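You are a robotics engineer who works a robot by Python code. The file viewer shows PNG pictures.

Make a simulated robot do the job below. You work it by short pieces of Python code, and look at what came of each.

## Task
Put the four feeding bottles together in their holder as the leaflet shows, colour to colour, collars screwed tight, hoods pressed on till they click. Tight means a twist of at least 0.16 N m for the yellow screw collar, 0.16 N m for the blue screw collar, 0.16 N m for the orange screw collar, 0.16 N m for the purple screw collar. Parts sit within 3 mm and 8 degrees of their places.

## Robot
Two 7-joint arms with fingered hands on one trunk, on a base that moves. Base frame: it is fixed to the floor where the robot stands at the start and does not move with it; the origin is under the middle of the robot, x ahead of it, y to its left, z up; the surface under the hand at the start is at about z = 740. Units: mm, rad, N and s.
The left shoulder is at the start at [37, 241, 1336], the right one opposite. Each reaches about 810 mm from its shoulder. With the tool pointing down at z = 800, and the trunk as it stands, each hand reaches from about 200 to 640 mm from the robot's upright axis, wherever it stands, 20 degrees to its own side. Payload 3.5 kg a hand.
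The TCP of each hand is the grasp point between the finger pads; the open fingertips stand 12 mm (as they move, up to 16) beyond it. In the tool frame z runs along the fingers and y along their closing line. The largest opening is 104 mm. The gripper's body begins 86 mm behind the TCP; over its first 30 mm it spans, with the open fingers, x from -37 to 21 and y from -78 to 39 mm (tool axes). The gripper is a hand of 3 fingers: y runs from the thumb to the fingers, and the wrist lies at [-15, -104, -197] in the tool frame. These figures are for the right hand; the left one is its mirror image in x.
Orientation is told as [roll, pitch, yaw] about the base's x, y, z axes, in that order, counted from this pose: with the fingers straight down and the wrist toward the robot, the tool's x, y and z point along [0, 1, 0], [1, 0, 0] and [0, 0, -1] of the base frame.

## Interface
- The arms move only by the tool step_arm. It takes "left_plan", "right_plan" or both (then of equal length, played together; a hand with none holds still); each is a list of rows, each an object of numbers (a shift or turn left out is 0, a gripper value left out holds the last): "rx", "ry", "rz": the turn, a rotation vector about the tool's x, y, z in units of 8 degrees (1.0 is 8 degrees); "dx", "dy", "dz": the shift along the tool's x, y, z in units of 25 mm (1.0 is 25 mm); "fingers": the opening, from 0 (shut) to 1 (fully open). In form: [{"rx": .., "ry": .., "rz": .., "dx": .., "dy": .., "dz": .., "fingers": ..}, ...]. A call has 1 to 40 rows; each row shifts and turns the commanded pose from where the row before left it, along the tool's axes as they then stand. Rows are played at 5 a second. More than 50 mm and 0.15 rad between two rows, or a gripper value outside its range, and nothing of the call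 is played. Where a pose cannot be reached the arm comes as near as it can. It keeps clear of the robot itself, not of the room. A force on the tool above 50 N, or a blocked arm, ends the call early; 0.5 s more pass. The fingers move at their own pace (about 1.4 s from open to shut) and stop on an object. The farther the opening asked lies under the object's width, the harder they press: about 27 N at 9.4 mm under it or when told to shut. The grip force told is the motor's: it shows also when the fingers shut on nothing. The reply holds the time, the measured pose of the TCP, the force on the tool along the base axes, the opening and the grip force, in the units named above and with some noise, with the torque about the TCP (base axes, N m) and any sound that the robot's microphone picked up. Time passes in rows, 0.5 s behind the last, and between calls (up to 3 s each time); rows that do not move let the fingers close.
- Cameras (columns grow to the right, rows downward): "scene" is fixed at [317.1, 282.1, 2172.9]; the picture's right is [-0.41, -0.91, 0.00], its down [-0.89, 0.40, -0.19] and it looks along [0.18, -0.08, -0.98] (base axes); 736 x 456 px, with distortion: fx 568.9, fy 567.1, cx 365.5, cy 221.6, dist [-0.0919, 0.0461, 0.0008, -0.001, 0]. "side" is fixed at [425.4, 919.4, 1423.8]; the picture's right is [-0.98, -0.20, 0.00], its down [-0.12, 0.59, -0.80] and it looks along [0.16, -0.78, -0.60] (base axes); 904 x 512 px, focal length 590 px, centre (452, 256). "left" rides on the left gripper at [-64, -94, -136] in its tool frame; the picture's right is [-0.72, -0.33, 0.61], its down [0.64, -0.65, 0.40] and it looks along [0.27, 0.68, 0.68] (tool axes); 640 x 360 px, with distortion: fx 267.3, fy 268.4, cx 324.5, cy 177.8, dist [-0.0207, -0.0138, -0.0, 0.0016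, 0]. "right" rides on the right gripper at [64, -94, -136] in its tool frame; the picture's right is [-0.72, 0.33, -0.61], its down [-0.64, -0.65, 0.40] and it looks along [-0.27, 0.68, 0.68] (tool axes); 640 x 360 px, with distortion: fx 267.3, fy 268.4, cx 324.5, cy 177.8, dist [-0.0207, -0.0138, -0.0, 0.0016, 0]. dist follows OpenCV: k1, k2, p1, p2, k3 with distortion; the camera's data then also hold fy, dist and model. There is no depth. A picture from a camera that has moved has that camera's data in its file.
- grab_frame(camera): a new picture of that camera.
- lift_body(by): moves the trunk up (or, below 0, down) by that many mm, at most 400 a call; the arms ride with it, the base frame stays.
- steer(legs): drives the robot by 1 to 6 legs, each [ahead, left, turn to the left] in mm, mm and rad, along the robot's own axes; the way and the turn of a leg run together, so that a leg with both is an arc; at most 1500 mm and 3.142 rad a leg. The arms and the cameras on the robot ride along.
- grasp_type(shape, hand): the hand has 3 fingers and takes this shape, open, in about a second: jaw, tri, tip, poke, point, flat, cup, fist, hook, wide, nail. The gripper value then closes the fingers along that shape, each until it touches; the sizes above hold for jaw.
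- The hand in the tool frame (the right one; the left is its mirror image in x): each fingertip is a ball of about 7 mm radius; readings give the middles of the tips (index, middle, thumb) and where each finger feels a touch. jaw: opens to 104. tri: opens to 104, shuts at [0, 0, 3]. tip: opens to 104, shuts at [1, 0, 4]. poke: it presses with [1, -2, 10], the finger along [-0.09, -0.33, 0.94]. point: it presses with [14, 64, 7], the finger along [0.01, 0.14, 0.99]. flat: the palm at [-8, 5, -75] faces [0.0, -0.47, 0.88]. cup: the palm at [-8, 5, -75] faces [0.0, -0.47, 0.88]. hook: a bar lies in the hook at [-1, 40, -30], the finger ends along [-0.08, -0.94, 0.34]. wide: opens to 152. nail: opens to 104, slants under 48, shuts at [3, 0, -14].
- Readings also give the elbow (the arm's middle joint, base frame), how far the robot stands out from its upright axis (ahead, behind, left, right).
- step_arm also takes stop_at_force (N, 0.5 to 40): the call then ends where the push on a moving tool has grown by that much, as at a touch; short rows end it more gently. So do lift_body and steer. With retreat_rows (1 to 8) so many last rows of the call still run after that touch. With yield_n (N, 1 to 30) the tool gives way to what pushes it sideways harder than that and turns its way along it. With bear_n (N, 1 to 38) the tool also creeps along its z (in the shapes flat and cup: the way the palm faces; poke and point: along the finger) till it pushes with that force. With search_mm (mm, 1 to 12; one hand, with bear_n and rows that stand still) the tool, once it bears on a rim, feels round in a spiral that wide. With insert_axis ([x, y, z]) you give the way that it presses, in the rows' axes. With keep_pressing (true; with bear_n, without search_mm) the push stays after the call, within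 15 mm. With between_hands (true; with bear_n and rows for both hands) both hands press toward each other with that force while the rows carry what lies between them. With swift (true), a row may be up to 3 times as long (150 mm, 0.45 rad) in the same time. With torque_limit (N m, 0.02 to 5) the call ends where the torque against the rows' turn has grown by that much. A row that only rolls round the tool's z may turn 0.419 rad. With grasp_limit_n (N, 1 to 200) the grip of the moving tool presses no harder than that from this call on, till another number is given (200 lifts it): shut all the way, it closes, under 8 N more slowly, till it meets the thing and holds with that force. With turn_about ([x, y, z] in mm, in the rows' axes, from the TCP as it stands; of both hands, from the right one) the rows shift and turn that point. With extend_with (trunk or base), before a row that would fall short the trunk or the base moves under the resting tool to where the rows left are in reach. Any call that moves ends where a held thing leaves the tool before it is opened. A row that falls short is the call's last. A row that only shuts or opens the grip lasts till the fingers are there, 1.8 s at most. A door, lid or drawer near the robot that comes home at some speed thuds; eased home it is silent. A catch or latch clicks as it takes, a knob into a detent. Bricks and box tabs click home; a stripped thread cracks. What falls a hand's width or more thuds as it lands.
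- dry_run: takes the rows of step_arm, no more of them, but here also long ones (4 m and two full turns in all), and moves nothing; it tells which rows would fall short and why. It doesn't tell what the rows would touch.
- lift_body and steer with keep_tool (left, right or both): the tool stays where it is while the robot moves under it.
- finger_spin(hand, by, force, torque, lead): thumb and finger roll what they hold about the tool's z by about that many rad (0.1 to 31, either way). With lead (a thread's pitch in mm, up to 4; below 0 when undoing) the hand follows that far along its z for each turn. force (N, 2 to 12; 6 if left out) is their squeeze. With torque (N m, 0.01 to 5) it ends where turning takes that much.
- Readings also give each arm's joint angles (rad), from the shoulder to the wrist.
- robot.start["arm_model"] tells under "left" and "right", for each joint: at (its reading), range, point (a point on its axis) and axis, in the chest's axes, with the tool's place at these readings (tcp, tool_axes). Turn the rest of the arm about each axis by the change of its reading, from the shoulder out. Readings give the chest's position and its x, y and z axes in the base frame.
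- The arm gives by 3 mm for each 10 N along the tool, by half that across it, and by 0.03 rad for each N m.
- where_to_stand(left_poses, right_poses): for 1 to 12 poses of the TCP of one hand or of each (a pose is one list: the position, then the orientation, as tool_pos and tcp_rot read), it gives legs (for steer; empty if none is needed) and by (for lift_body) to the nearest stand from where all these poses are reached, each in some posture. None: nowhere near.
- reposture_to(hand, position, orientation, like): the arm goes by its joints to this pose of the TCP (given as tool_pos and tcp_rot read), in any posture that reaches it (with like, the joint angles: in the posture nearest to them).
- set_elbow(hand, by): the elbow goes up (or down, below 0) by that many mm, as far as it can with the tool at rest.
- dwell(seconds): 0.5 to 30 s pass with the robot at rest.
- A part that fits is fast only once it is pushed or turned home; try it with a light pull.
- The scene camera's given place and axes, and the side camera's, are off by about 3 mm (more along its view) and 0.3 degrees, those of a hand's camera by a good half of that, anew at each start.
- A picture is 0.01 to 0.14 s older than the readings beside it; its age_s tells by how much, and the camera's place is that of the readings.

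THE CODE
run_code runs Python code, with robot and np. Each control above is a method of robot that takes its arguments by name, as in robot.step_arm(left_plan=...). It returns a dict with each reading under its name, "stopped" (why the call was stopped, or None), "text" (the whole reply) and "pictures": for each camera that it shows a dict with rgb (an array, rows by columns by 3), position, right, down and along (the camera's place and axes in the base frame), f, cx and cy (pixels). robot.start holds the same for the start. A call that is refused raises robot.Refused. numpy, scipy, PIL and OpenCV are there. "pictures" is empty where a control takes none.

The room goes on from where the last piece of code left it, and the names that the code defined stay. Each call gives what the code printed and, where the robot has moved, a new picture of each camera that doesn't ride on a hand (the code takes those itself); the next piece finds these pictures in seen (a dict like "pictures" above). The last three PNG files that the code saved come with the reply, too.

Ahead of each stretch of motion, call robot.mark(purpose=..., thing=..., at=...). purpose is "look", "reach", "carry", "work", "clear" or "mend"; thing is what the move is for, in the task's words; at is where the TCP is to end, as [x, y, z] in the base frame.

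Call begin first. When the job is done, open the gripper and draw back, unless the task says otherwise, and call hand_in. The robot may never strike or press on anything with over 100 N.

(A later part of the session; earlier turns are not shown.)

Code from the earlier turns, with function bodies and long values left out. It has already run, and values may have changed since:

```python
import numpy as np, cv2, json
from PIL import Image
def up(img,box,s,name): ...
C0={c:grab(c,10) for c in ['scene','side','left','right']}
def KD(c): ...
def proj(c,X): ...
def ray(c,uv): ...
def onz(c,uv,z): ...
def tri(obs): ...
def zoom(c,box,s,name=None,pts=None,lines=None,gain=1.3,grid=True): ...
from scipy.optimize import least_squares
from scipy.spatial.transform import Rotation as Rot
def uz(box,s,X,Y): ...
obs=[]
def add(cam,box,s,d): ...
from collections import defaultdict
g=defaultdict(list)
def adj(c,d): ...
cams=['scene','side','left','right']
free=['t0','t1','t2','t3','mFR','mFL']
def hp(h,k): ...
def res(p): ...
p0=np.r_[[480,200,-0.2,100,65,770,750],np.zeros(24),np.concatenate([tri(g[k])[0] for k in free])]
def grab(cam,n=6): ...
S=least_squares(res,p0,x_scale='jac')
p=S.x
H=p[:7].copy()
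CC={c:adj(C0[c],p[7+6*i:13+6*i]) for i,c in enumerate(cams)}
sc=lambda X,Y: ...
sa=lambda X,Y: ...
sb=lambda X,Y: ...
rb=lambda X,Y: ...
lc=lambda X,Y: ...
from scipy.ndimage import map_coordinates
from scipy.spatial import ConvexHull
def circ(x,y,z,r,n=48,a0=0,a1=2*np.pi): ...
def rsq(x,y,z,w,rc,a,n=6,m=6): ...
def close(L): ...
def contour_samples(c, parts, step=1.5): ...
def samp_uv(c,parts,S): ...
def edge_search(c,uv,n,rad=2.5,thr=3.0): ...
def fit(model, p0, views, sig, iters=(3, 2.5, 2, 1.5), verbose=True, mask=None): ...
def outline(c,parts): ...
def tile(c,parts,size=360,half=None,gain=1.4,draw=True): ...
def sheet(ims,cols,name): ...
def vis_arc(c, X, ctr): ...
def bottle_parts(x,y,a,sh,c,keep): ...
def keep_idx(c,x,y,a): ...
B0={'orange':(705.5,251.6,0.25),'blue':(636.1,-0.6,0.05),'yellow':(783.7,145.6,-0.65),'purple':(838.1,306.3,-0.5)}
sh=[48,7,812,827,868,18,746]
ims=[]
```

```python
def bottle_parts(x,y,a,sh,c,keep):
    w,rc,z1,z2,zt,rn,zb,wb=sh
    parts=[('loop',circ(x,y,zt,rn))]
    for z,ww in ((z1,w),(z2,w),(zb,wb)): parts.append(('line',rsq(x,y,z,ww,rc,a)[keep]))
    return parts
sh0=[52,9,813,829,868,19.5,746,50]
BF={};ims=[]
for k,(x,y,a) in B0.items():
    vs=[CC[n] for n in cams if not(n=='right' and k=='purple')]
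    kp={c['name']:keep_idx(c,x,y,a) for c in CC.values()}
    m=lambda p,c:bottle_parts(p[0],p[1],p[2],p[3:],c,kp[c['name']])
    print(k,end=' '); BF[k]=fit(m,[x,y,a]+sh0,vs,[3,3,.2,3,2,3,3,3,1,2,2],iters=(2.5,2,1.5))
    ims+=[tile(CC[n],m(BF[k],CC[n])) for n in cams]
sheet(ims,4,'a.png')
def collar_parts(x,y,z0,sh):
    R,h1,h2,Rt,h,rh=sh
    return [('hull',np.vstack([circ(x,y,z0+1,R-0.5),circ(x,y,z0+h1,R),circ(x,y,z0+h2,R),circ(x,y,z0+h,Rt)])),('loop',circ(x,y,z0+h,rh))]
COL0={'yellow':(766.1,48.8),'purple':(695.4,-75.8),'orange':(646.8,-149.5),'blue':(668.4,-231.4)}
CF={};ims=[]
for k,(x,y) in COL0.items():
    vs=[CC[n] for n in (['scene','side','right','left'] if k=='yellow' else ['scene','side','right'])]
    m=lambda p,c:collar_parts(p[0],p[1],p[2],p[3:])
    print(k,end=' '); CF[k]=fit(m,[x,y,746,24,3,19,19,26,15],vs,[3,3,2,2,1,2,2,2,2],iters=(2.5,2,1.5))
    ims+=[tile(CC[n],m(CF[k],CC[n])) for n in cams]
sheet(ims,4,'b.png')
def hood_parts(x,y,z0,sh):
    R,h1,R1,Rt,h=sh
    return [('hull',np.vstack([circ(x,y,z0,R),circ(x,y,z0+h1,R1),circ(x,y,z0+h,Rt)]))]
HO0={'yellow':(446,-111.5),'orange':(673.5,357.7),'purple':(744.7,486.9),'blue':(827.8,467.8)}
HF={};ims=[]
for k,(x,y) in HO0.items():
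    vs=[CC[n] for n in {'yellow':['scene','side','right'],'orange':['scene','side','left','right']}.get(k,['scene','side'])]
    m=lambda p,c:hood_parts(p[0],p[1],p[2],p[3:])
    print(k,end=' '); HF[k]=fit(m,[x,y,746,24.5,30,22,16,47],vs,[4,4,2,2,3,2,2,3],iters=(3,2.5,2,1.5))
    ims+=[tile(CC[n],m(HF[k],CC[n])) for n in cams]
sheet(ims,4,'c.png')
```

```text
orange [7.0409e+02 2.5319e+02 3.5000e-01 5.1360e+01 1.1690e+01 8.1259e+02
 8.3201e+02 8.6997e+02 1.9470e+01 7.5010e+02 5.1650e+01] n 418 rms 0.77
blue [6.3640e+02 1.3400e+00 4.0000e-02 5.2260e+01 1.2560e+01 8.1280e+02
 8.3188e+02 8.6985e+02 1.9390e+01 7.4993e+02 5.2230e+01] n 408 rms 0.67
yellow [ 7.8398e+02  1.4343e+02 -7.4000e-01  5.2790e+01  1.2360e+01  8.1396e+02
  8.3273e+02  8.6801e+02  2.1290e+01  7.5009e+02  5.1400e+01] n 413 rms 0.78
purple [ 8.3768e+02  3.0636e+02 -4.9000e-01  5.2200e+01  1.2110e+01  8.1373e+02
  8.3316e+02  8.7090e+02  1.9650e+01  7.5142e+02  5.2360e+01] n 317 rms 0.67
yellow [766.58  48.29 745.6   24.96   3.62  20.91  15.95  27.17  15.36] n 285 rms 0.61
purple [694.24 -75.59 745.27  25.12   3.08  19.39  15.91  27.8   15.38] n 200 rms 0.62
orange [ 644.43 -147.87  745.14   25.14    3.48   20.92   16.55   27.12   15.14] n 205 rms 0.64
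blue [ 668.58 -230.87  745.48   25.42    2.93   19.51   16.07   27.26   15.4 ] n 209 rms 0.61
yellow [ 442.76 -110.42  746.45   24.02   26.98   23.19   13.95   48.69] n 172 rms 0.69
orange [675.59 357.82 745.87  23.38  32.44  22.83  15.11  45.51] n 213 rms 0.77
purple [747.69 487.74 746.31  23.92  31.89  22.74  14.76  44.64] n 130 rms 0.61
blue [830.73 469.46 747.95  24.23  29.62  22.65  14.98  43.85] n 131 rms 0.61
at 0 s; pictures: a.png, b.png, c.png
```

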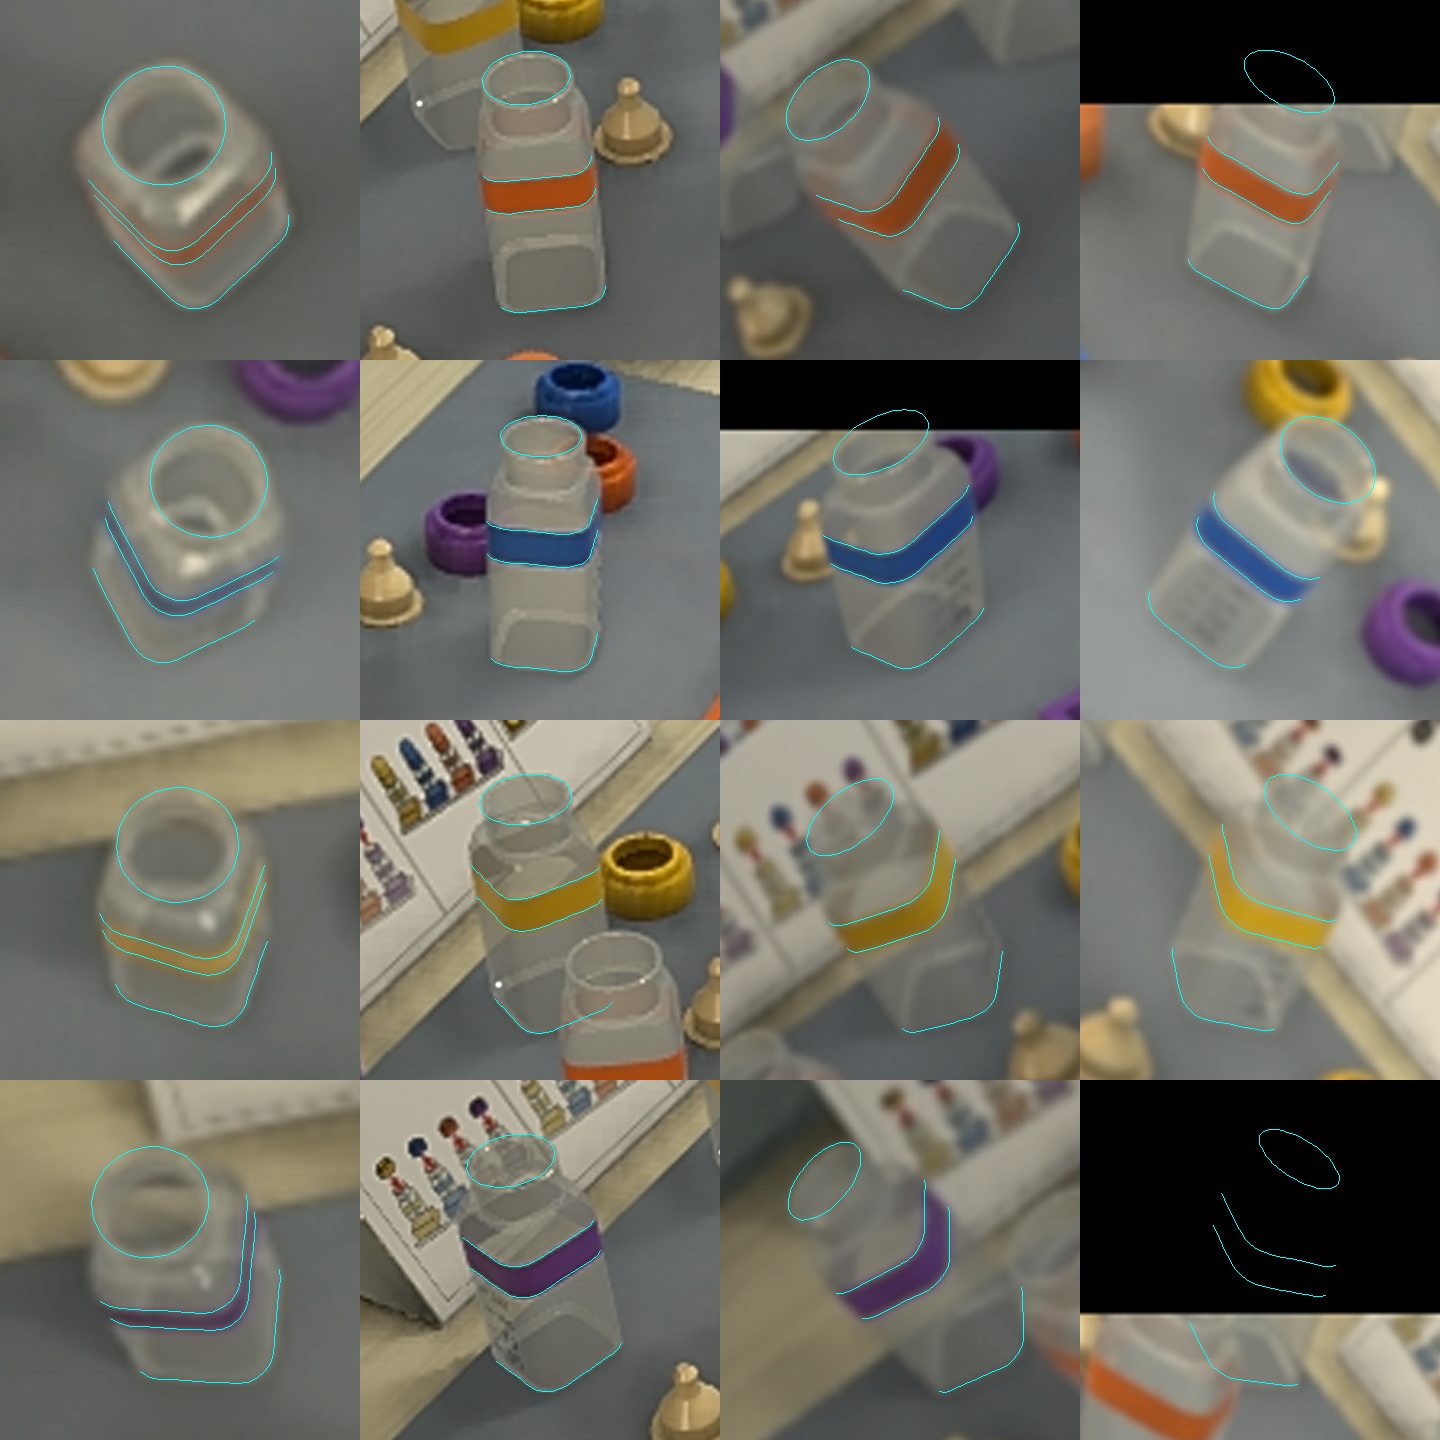

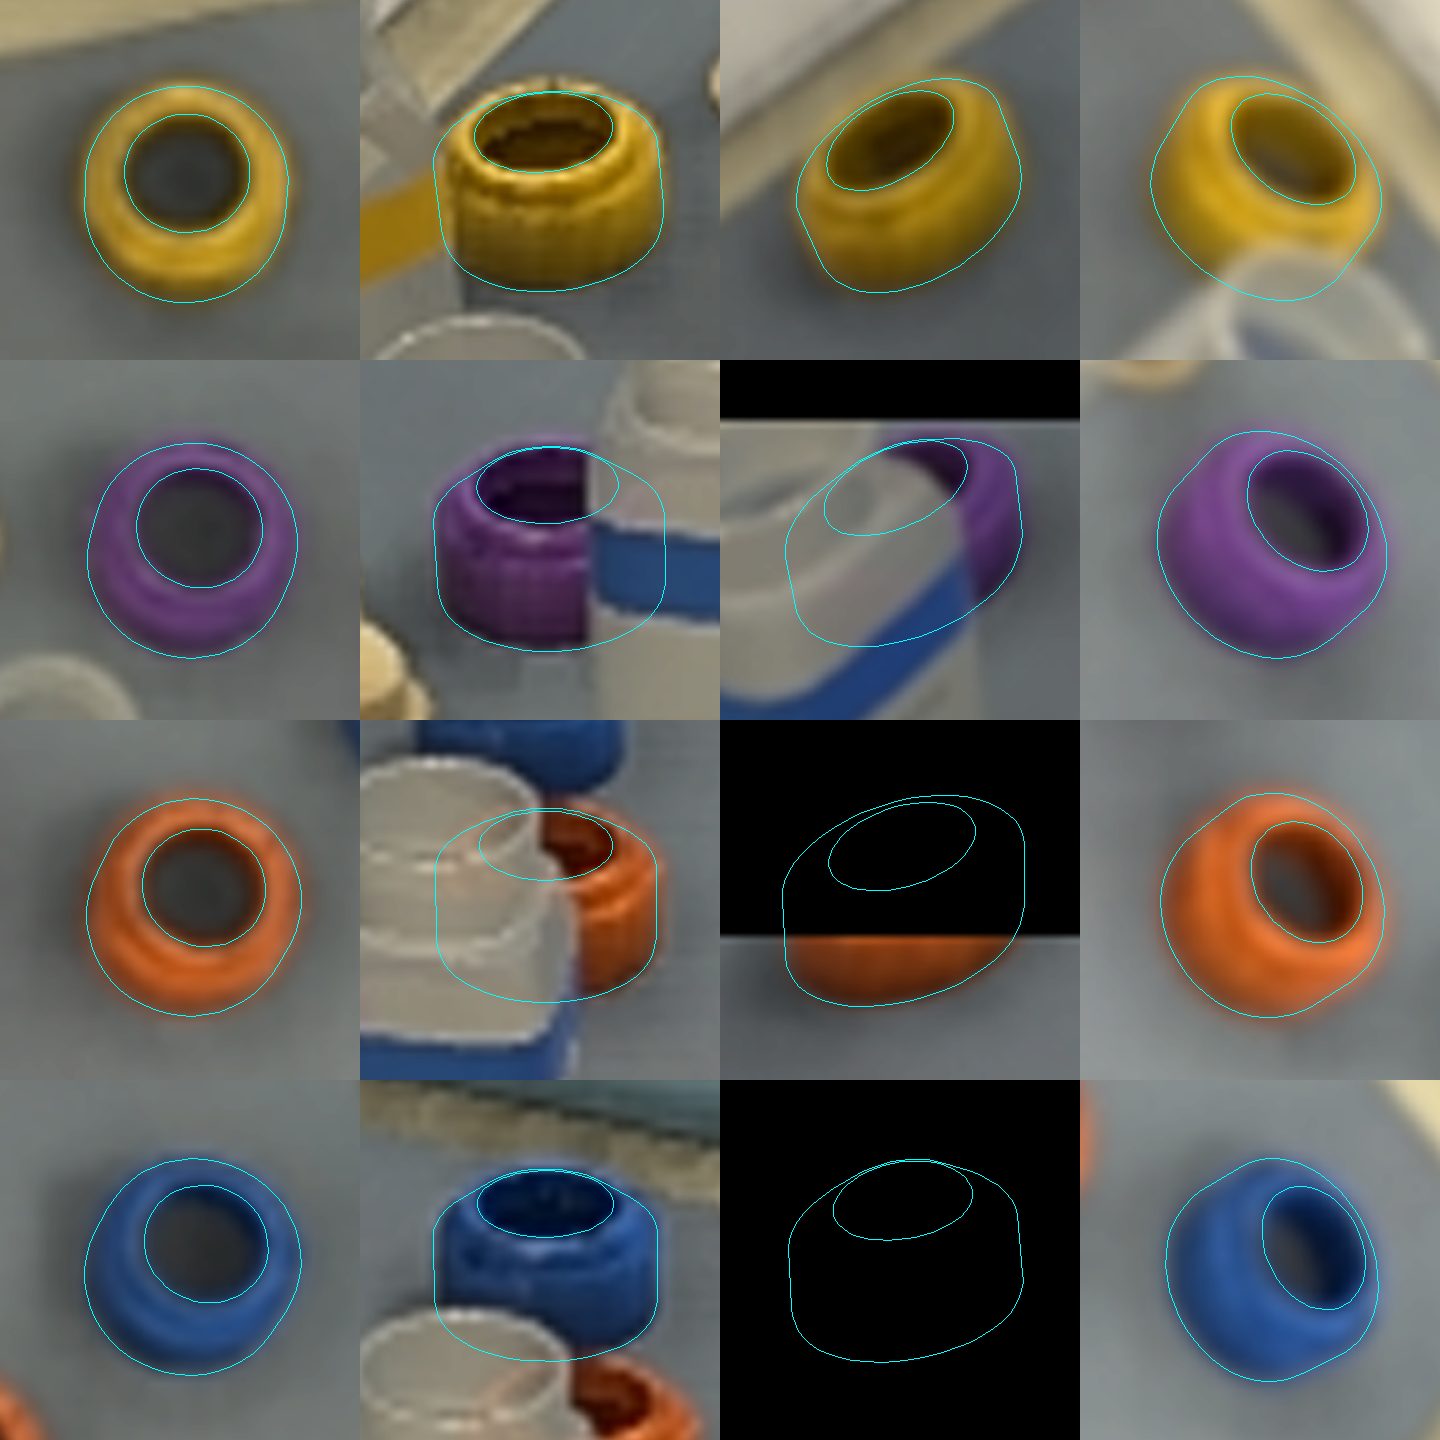

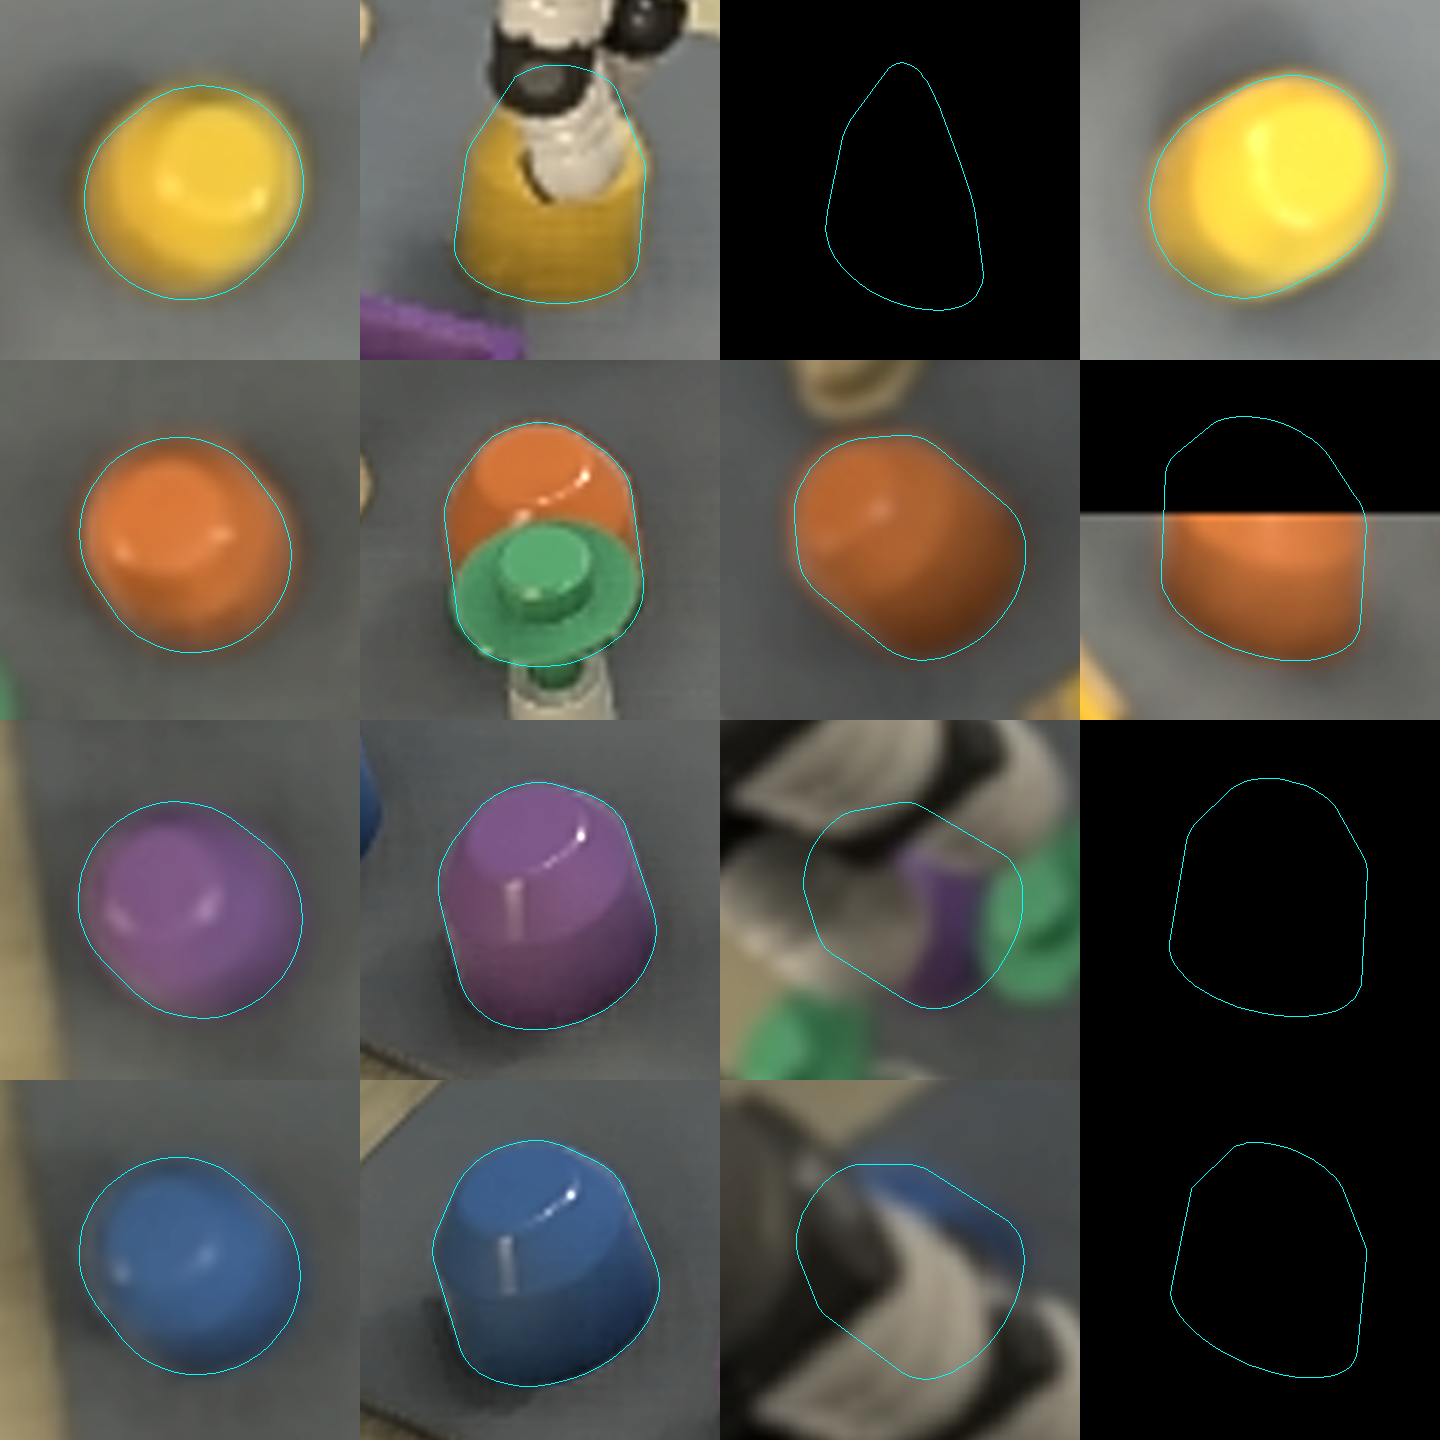

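```python
def sq(x,y,z,w,a): 
    P=np.array([[1,1],[-1,1],[-1,-1],[1,-1]])*w/2@np.array([[np.cos(a),np.sin(a)],[-np.sin(a),np.cos(a)]])+[x,y]
    return np.c_[P,np.full(4,z)]
def pocket_xy(h,i): return np.array(h[:2])+np.array([-np.sin(h[2]),np.cos(h[2])])*(1.5-i)*h[3]
def holder_parts(h,which=range(4),inner=True):
    x,y,a,pitch,w,zt,zb,wi=h[:8]; parts=[]
    for i in which:
        q=pocket_xy(h,i)
        parts.append(('hull',np.vstack([sq(*q,zt,w,a),sq(*q,zb,w,a)])))
        if inner: parts.append(('loop',sq(*q,zt,wi,a)))
    return parts
HH=fit(lambda p,c:holder_parts(p),list(H)+[55],[CC[n] for n in cams],[3,3,.05,1,1,2,2,2],iters=(2,1.5,1.5))
print(HH)
sheet([tile(CC[n],holder_parts(HH,[i]),size=380) for i in range(4) for n in cams],4,'a.png')
def ball(c,X,r,n=24):
    X=np.array(X,float); d=X-c['position']; d/=np.linalg.norm(d); e=np.cross(d,[0.3,0.1,1]); e/=np.linalg.norm(e); f=np.cross(d,e)
    t=np.linspace(0,2*np.pi,n,endpoint=False); return X+r*(np.cos(t)[:,None]*e+np.sin(t)[:,None]*f)
def front(c,x,y,z,r,span=1.9,n=30):
    a=np.arctan2(c['position'][1]-y,c['position'][0]-x); return circ(x,y,z,r,n,a-span,a+span)
def teat_parts(x,y,z0,sh,c):
    R,hb,rb=sh
    return [('line',front(c,x,y,z0+1,R)),('loop',ball(c,[x,y,z0+hb],rb))]
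T0={0:(751,340.6),1:(693.7,146.1),2:(726.7,-15.6),3:(521.7,-212.9)}
TF={};ims=[]
for k,(x,y) in T0.items():
    vs=[CC[n] for n in {0:['scene','side','left'],1:cams,2:cams,3:['side','right']}[k]]
    m=lambda p,c:teat_parts(p[0],p[1],p[2],p[3:],c)
    print(k,end=' '); TF[k]=fit(m,[x,y,746,20,36.5,5.5],vs,[3,3,2,2,2,1],iters=(2,1.5,1.5))
    ims+=[tile(CC[n],m(TF[k],CC[n])) for n in cams]
sheet(ims,4,'b.png')
def vent_parts(x,y,z,sh,c):
    R,hk,rk=sh
    return [('hull',np.vstack([circ(x,y,z,R),circ(x,y,z-1.5,R)])),('loop',circ(x,y,z+hk,rk))]
V0={0:(645,425.4),1:(572.7,442),2:(661.6,498.3),3:(589.5,514.5)}
VF={};ims=[]
for k,(x,y) in V0.items():
    vs=[CC[n] for n in (['scene','side','left'] if k<2 else ['scene','side'])]
    m=lambda p,c:vent_parts(p[0],p[1],p[2],p[3:],c)
    print(k,end=' '); VF[k]=fit(m,[x,y,829,20,8,9],vs,[3,3,3,2,2,1],iters=(2.5,2,1.5))
    ims+=[tile(CC[n],m(VF[k],CC[n])+[('loop',circ(VF[k][0],VF[k][1],746,11.5)),('loop',circ(VF[k][0],VF[k][1],806,11.5))],size=450) for n in cams[:3]]
sheet(ims,3,'c.png')
```

```text
[ 5.1964e+02  1.6130e+02 -2.2000e-01  1.0514e+02  6.9640e+01  7.8198e+02
  7.5863e+02  5.6820e+01] n 2972 rms 0.65
[ 5.19639897e+02  1.61298175e+02 -2.23748613e-01  1.05139897e+02
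  6.96378077e+01  7.81978763e+02  7.58625590e+02  5.68219650e+01]
0 [751.59 340.74 748.16  20.53  35.62   4.57] n 101 rms 0.54
1 [694.07 145.78 747.98  20.54  36.26   4.37] n 131 rms 0.6
2 [726.92 -15.57 747.64  20.52  36.1    4.56] n 115 rms 0.6
3 [ 521.   -212.35  747.54   20.65   36.93    4.79] n 64 rms 0.53
0 [646.4  425.19 829.06  20.38   8.61  10.42] n 192 rms 0.76
1 [573.06 442.22 829.21  20.53   8.71   9.74] n 197 rms 0.77
2 [663.16 497.79 828.12  20.66   8.17  10.24] n 155 rms 0.61
3 [589.84 514.36 827.57  20.66   8.13  10.21] n 158 rms 0.58
at 0 s; pictures: a.png, b.png, c.png
```

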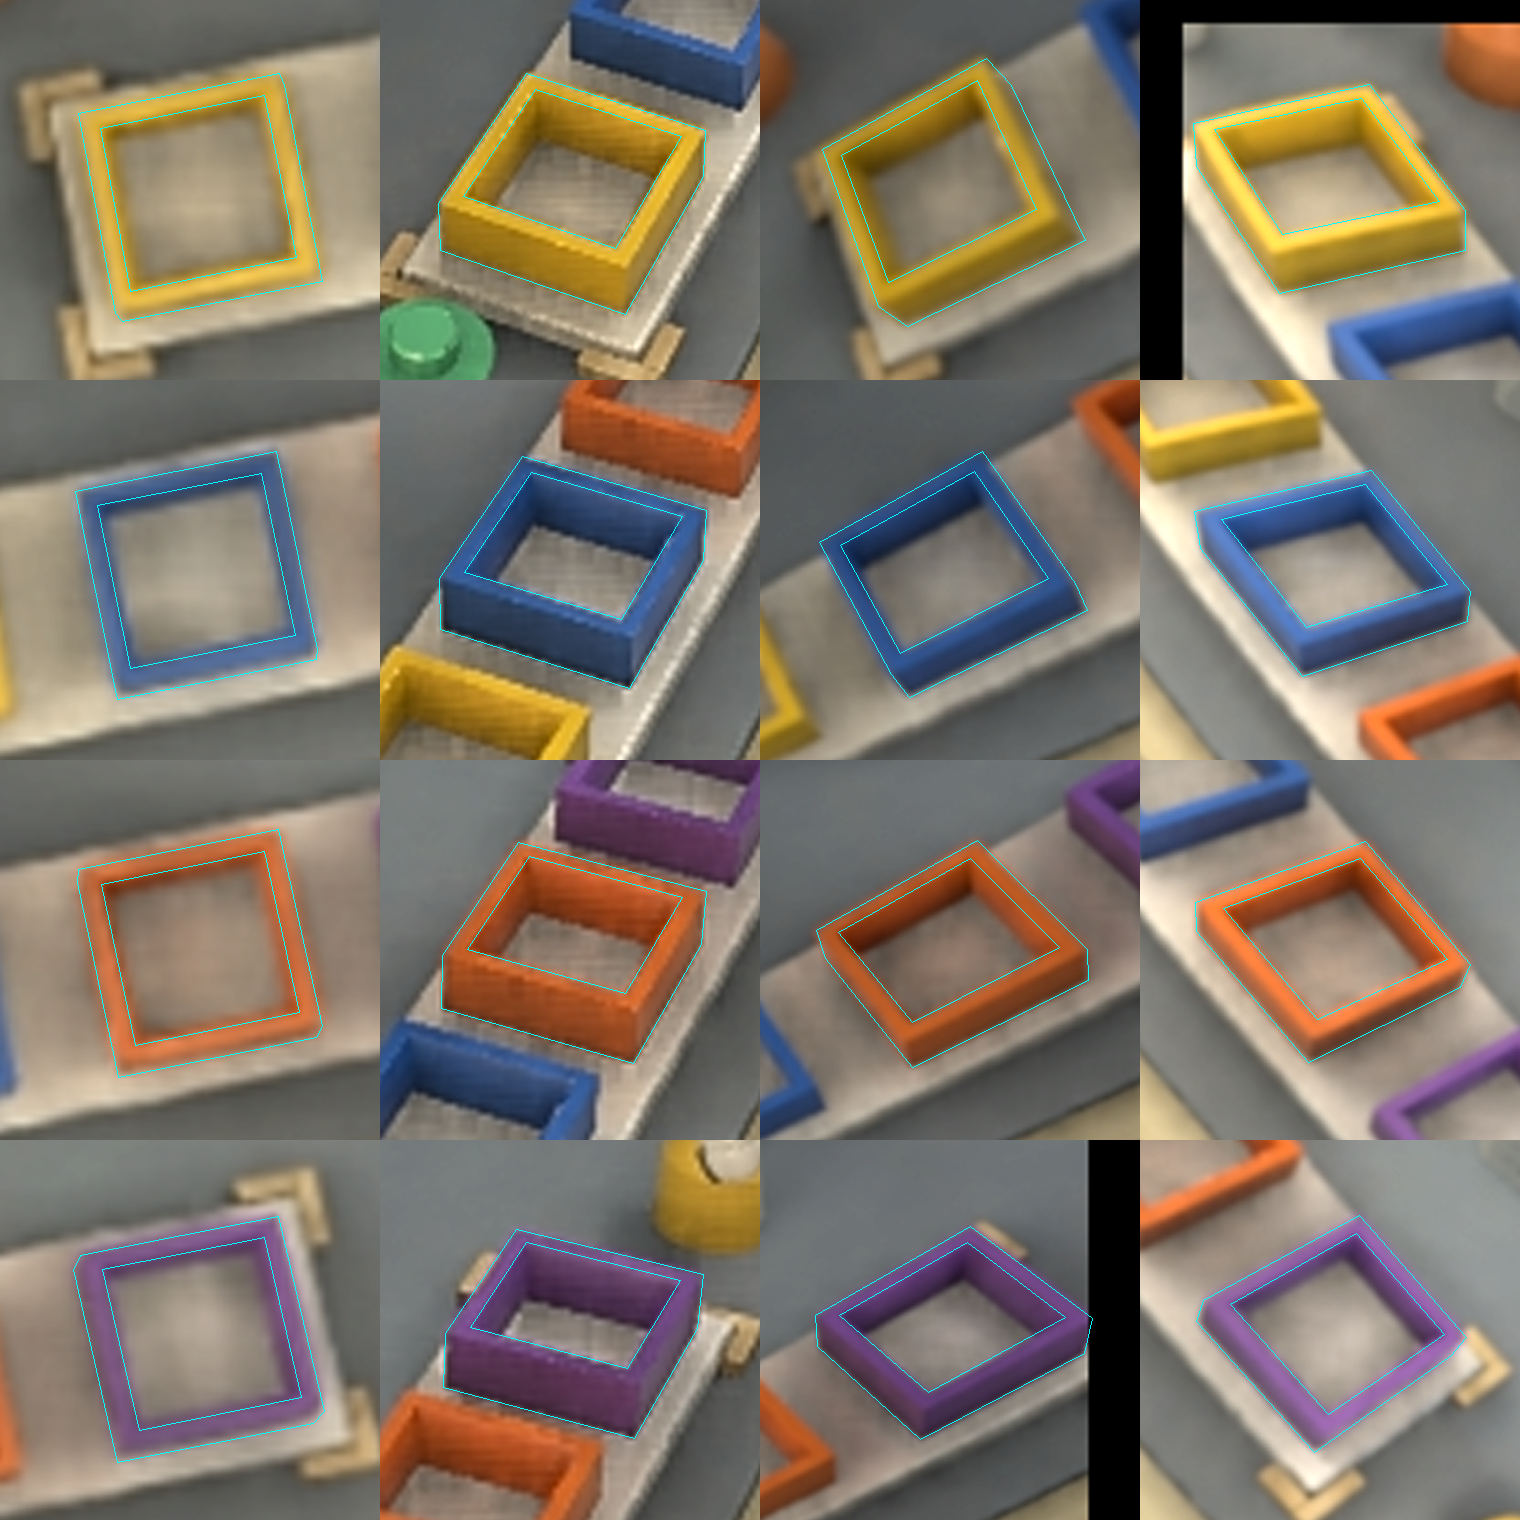

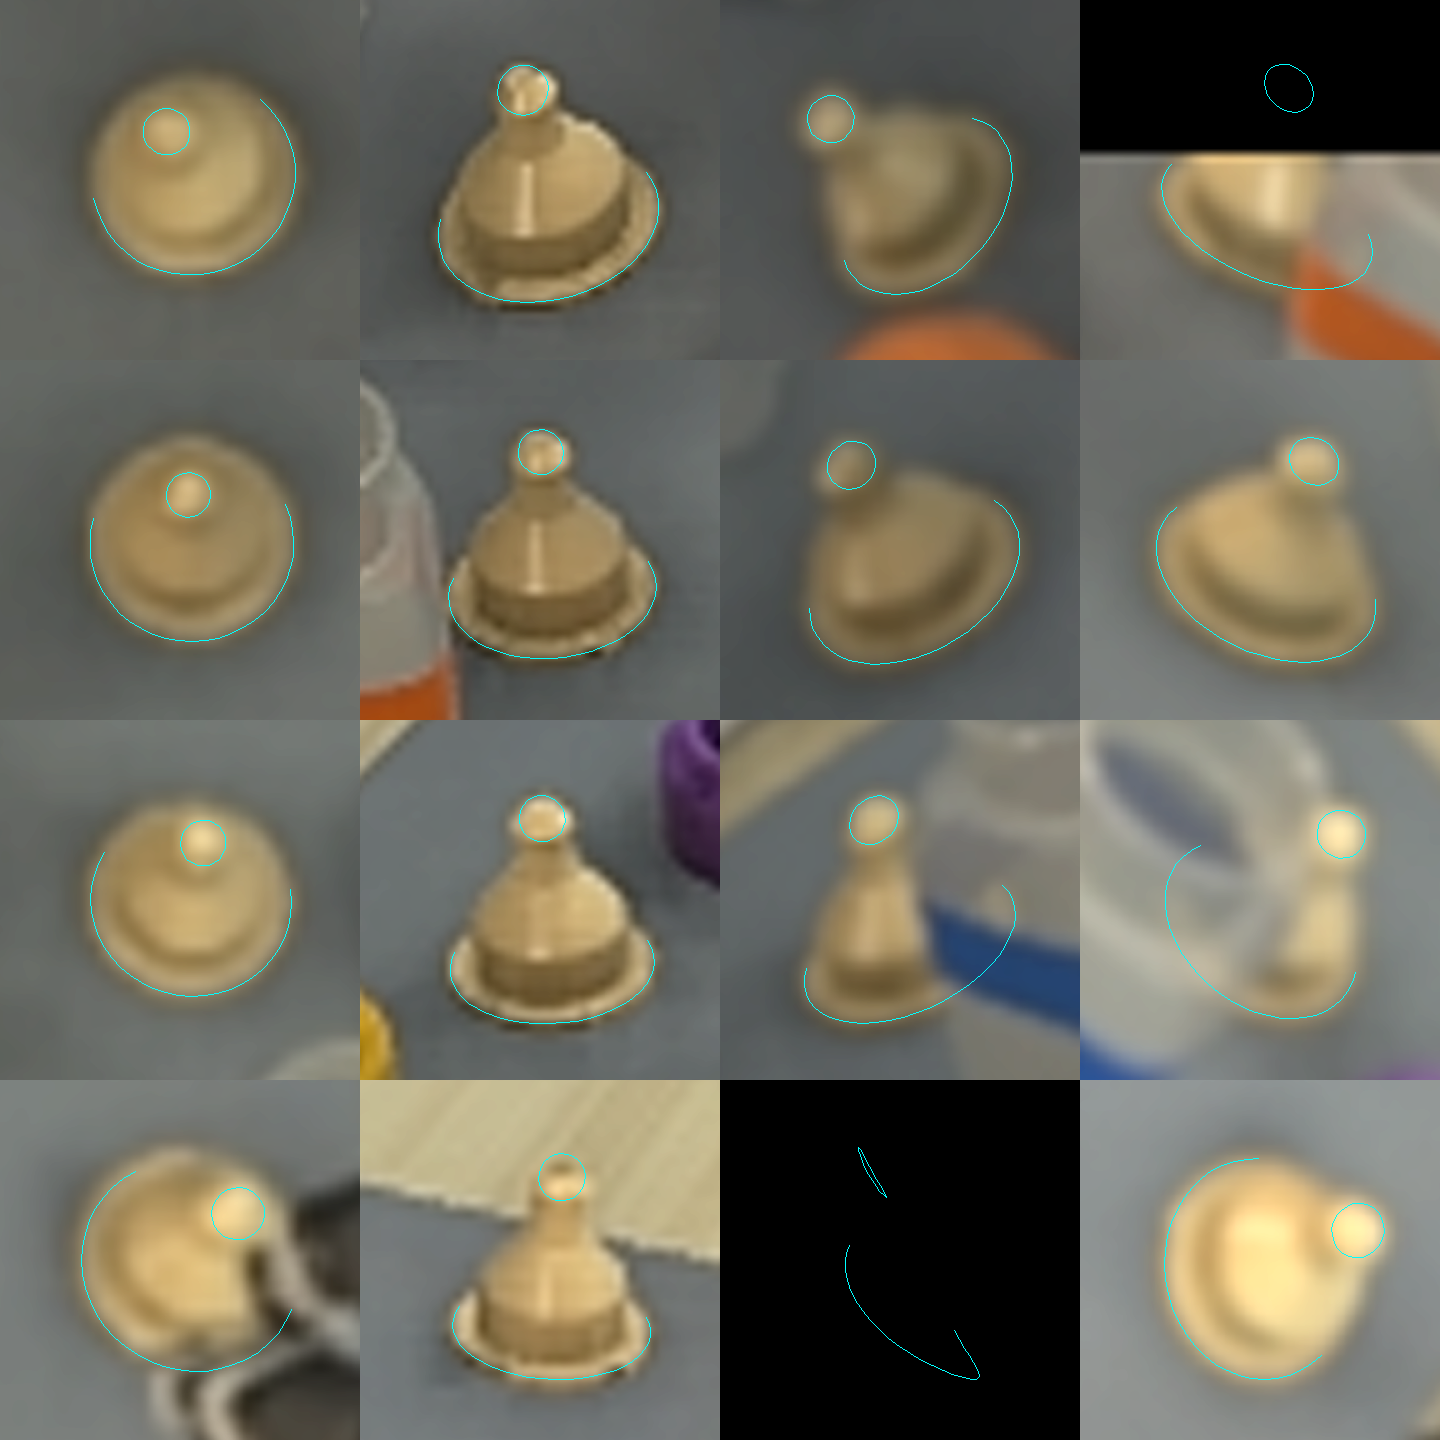

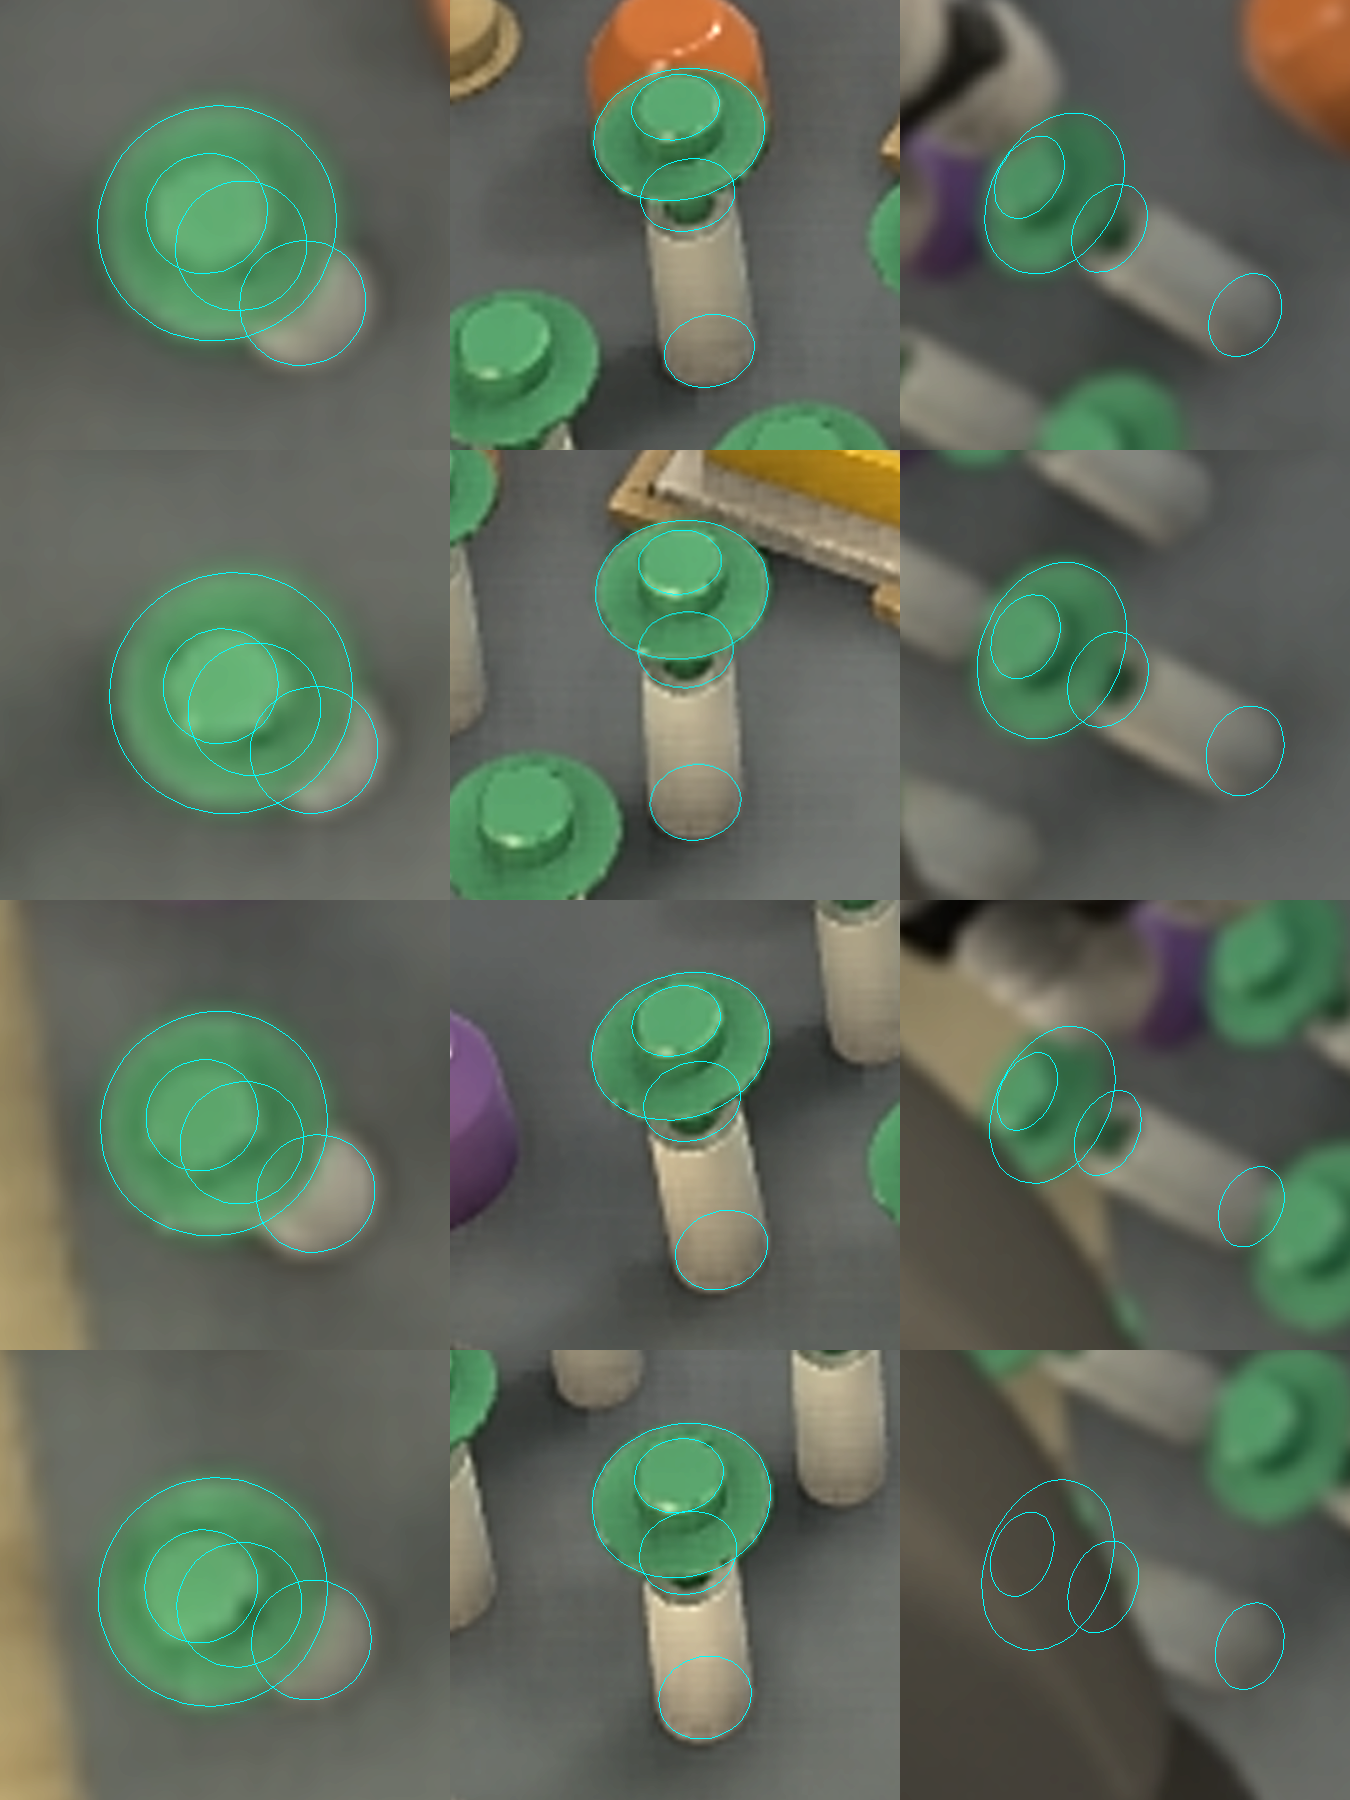

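```python
A=HH[2]; U=np.array([np.cos(A),np.sin(A),0]); V=np.array([-np.sin(A),np.cos(A),0])
uvz=lambda X:np.round([np.dot(X[:2],U[:2]),np.dot(X[:2],V[:2])]+list(X[2:3]),1)
for k,o in {'shelf':[(CC['scene'],(305,35.5)),(CC['side'],(247,4))],'leafBL':[sc(331,152),sa(287,146)],'leafBR':[sc(947,35),sb(356,272),rb(695,611)],'leafTR':[(CC['side'],(295.5,74.5)),(CC['right'],(394,62))],'leafTL':[(CC['side'],(123,167)),(CC['left'],(278,8))]}.items():
    X,r=tri(o); print(k,X.round(0),uvz(X),r)
print('edge',uvz(onz(CC['scene'],(698,211),742)),uvz(onz(CC['scene'],(0,352),742)))
print('mat',uvz(onz(CC['scene'],(226,299),746)))
print('base',[uvz(onz(CC['scene'],q,100)) for q in [(414,385),(480,313)]])
print('grey thing',[uvz(onz(CC['scene'],q,z)) for q in [(105,340),(120,450)] for z in (0,400)])
COLS=['yellow','blue','orange','purple']
PK={k:pocket_xy(HH,i) for i,k in enumerate(COLS)}
print(PK)
def P6(xy,z,yaw): return [float(xy[0]),float(xy[1]),float(z),0,0,float(yaw)]
Lp=[P6(BF['purple'],835,-0.49),P6(BF['orange'],835,0.35),P6(PK['purple'],850,A),P6(PK['purple'],990,A-0.5),P6(PK['yellow'],990,A),P6(VF[2],833,A),P6(VF[3],833,A),P6(TF[0],755,A),P6(HF['blue'],765,A),P6(HF['purple'],765,A)]
Rp=[P6(BF['yellow'],835,0.83),P6(BF['blue'],835,0.04),P6(PK['yellow'],850,A),P6(PK['yellow'],980,A+0.5),P6(CF['yellow'],757,A+0.3),P6(CF['blue'],757,A),P6(TF[3],757,A),P6(HF['yellow'],765,A),P6(PK['purple'],890,A+1),P6(PK['purple'],890,A-1)]
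r=robot.where_to_stand(left_poses=Lp,right_poses=Rp); print(r)
```

```text
shelf [ 855.  168. 1219.] [ 796.2  353.  1218.8] [0.8, 0.8]
leafBL [910. 294. 740.] [822.2 488.9 740. ] [0.8, 0.8]
leafBR [ 817. -115.  740.] [822.6  69.3 739.7] [0.4, 1.8, 1.7]
leafTR [ 959. -147. 1003.] [ 967.9   69.8 1003.4] [0.2, 0.2]
leafTL [1055.  259. 1001.] [ 971.6  486.6 1000.9] [1.9, 1.9]
edge [ 375.8 -569.3  742. ] [ 375.9 1271.6  742. ]
mat [396.9 678.8 746. ]
base [array([ 32.6, 223.5, 100. ]), array([232.2, -64.3, 100. ])]
grey thing [array([ 410.6, 1336.2,    0. ]), array([ 380.5, 1154. ,  400. ]), array([-5.0000e-01,  1.3319e+03,  0.0000e+00]), array([  45.2, 1150.5,  400. ])]
{'yellow': array([554.63355787, 315.07671388]), 'blue': array([531.30445053, 212.55768769]), 'orange': array([507.97534318, 110.0386615 ]), 'purple': array([484.64623584,   7.51963531])}
{'stopped': None, 'text': 'legs: None\nby: None', 'legs': None, 'by': None, 'pictures': {}}
at 0 s; pictures: scene, side
```

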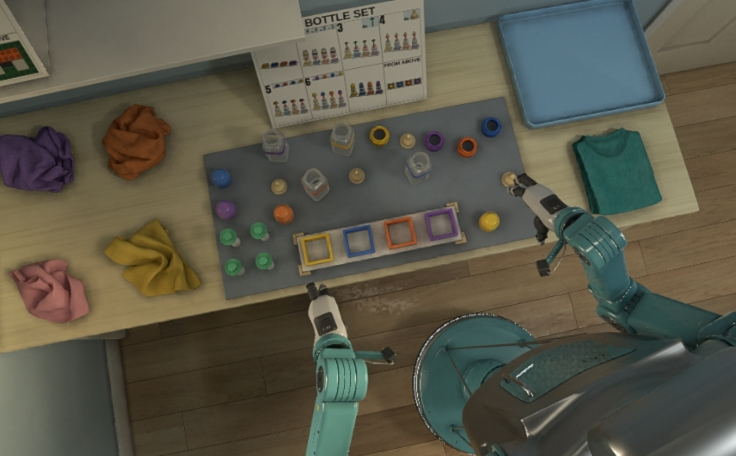

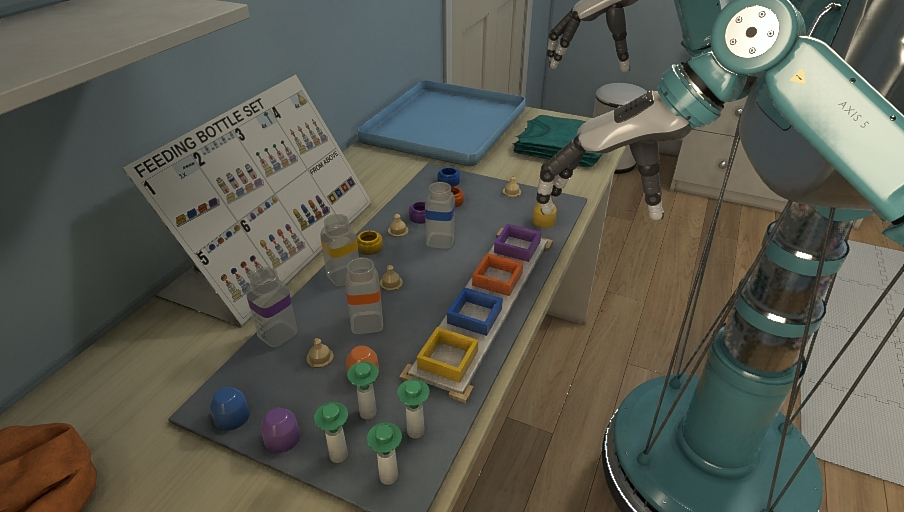

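```python
AM=robot.start['arm_model']
R0=np.array([[0,1,0],[1,0,0],[0,0,-1.]]).T
def Rtool(rpy): return Rot.from_euler('xyz',rpy).as_matrix()@R0
def fk(hand,q):
    m=AM[hand]; R=np.eye(3); t=np.zeros(3); pts=[];axs=[]
    for i in range(7):
        p=np.array(m['point'][i]); a=np.array(m['axis'][i]); a=a/np.linalg.norm(a)
        pts.append(R@p+t); axs.append(R@a)
        Ri=Rot.from_rotvec(a*(q[i]-m['at'][i])).as_matrix()
        t=R@(p-Ri@p)+t; R=R@Ri
    return R@np.array(m['tcp'])+t, R@np.array(m['tool_axes']).T, np.array(pts),np.array(axs)
def ik(hand,pos,Rt,q0,chest,Rc,margin=0.08,w=0.0):
    m=AM[hand]; rg=np.array(m['range']); pl=Rc.T@(np.array(pos)-chest); Rl=Rc.T@Rt
    q=np.clip(np.array(q0,float),rg[:,0]+margin,rg[:,1]-margin); mid=rg.mean(1); hw=(rg[:,1]-rg[:,0])/2
    for it in range(80):
        p,R,pts,axs=fk(hand,q); e=np.r_[(pl-p)/200,Rot.from_matrix(Rl@R.T).as_rotvec()]
        J=np.vstack([np.cross(axs,p-pts).T/200,axs.T])
        g=-0.1*((q-mid)/hw)**5 if it<60 else np.zeros(7)
        act=np.ones(7,bool)
        for _ in range(3):
            Ja=J*act; Jp=Ja.T@np.linalg.inv(Ja@Ja.T+2e-3*np.eye(6)); dq=Jp@e+(np.eye(7)-Jp@Ja)@(g*act)
            hit=((q<=rg[:,0]+margin+1e-6)&(dq<0))|((q>=rg[:,1]-margin-1e-6)&(dq>0))
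            if not (hit&act).any(): break
            act&=~hit
        dq*=min(1,0.4/(np.abs(dq).max()+1e-9)); q=np.clip(q+dq,rg[:,0]+margin,rg[:,1]-margin)
    return q,np.linalg.norm(e)*200,pts@Rc.T+chest
for P_ in Lp: print('L',np.round(P_,1),robot.where_to_stand(left_poses=[P_])['text'].replace('\n',' '))
for P_ in Rp: print('R',np.round(P_,1),robot.where_to_stand(right_poses=[P_])['text'].replace('\n',' '))
print(robot.where_to_stand(left_poses=Lp)['text']);print(robot.where_to_stand(right_poses=Rp)['text'])
```

```text
L [ 8.377e+02  3.064e+02  8.350e+02  0.000e+00  0.000e+00 -5.000e-01] legs: [[225.0, 75.0, 0.0]] by: -200.0
L [7.041e+02 2.532e+02 8.350e+02 0.000e+00 0.000e+00 4.000e-01] legs: [[75.0, 0.0, 0.0]] by: -200.0
L [ 4.846e+02  7.500e+00  8.500e+02  0.000e+00  0.000e+00 -2.000e-01] legs: [] by: -100.0
L [ 4.846e+02  7.500e+00  9.900e+02  0.000e+00  0.000e+00 -7.000e-01] legs: [] by: 0.0
L [ 5.546e+02  3.151e+02  9.900e+02  0.000e+00  0.000e+00 -2.000e-01] legs: [] by: 0.0
L [ 6.632e+02  4.978e+02  8.330e+02  0.000e+00  0.000e+00 -2.000e-01] legs: [[150.0, 75.0, 0.0]] by: -100.0
L [ 5.898e+02  5.144e+02  8.330e+02  0.000e+00  0.000e+00 -2.000e-01] legs: [[75.0, 0.0, 0.0]] by: -200.0
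L [ 7.516e+02  3.407e+02  7.550e+02  0.000e+00  0.000e+00 -2.000e-01] legs: [[75.0, 75.0, 0.0]] by: -300.0
L [ 8.307e+02  4.695e+02  7.650e+02  0.000e+00  0.000e+00 -2.000e-01] legs: [[225.0, 150.0, 0.0]] by: -200.0
L [ 7.477e+02  4.877e+02  7.650e+02  0.000e+00  0.000e+00 -2.000e-01] legs: [[75.0, 75.0, 0.0]] by: -400.0
R [7.840e+02 1.434e+02 8.350e+02 0.000e+00 0.000e+00 8.000e-01] legs: [[225.0, 150.0, 0.0]] by: -200.0
R [636.4   1.3 835.    0.    0.    0. ] legs: [] by: -300.0
R [ 5.546e+02  3.151e+02  8.500e+02  0.000e+00  0.000e+00 -2.000e-01] legs: [[150.0, 225.0, 0.0]] by: -100.0
R [5.546e+02 3.151e+02 9.800e+02 0.000e+00 0.000e+00 3.000e-01] legs: [[150.0, 150.0, 0.0]] by: -100.0
R [7.666e+02 4.830e+01 7.570e+02 0.000e+00 0.000e+00 1.000e-01] legs: [[75.0, 75.0, 0.0]] by: -400.0
R [ 6.686e+02 -2.309e+02  7.570e+02  0.000e+00  0.000e+00 -2.000e-01] legs: [] by: -300.0
R [ 5.210e+02 -2.123e+02  7.570e+02  0.000e+00  0.000e+00 -2.000e-01] legs: [] by: -100.0
R [ 4.428e+02 -1.104e+02  7.650e+02  0.000e+00  0.000e+00 -2.000e-01] legs: [] by: -100.0
R [4.846e+02 7.500e+00 8.900e+02 0.000e+00 0.000e+00 8.000e-01] legs: [] by: -100.0
R [484.6   7.5 890.    0.    0.   -1.2] legs: [] by: -300.0
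legs: [[75.0, 150.0, 0.0], [0.0, 0.0, -0.262]]
by: -400.0
legs: [[150.0, 75.0, 0.0], [0.0, 0.0, 1.047]]
by: 0.0
at 0 s; pictures: scene, side
```

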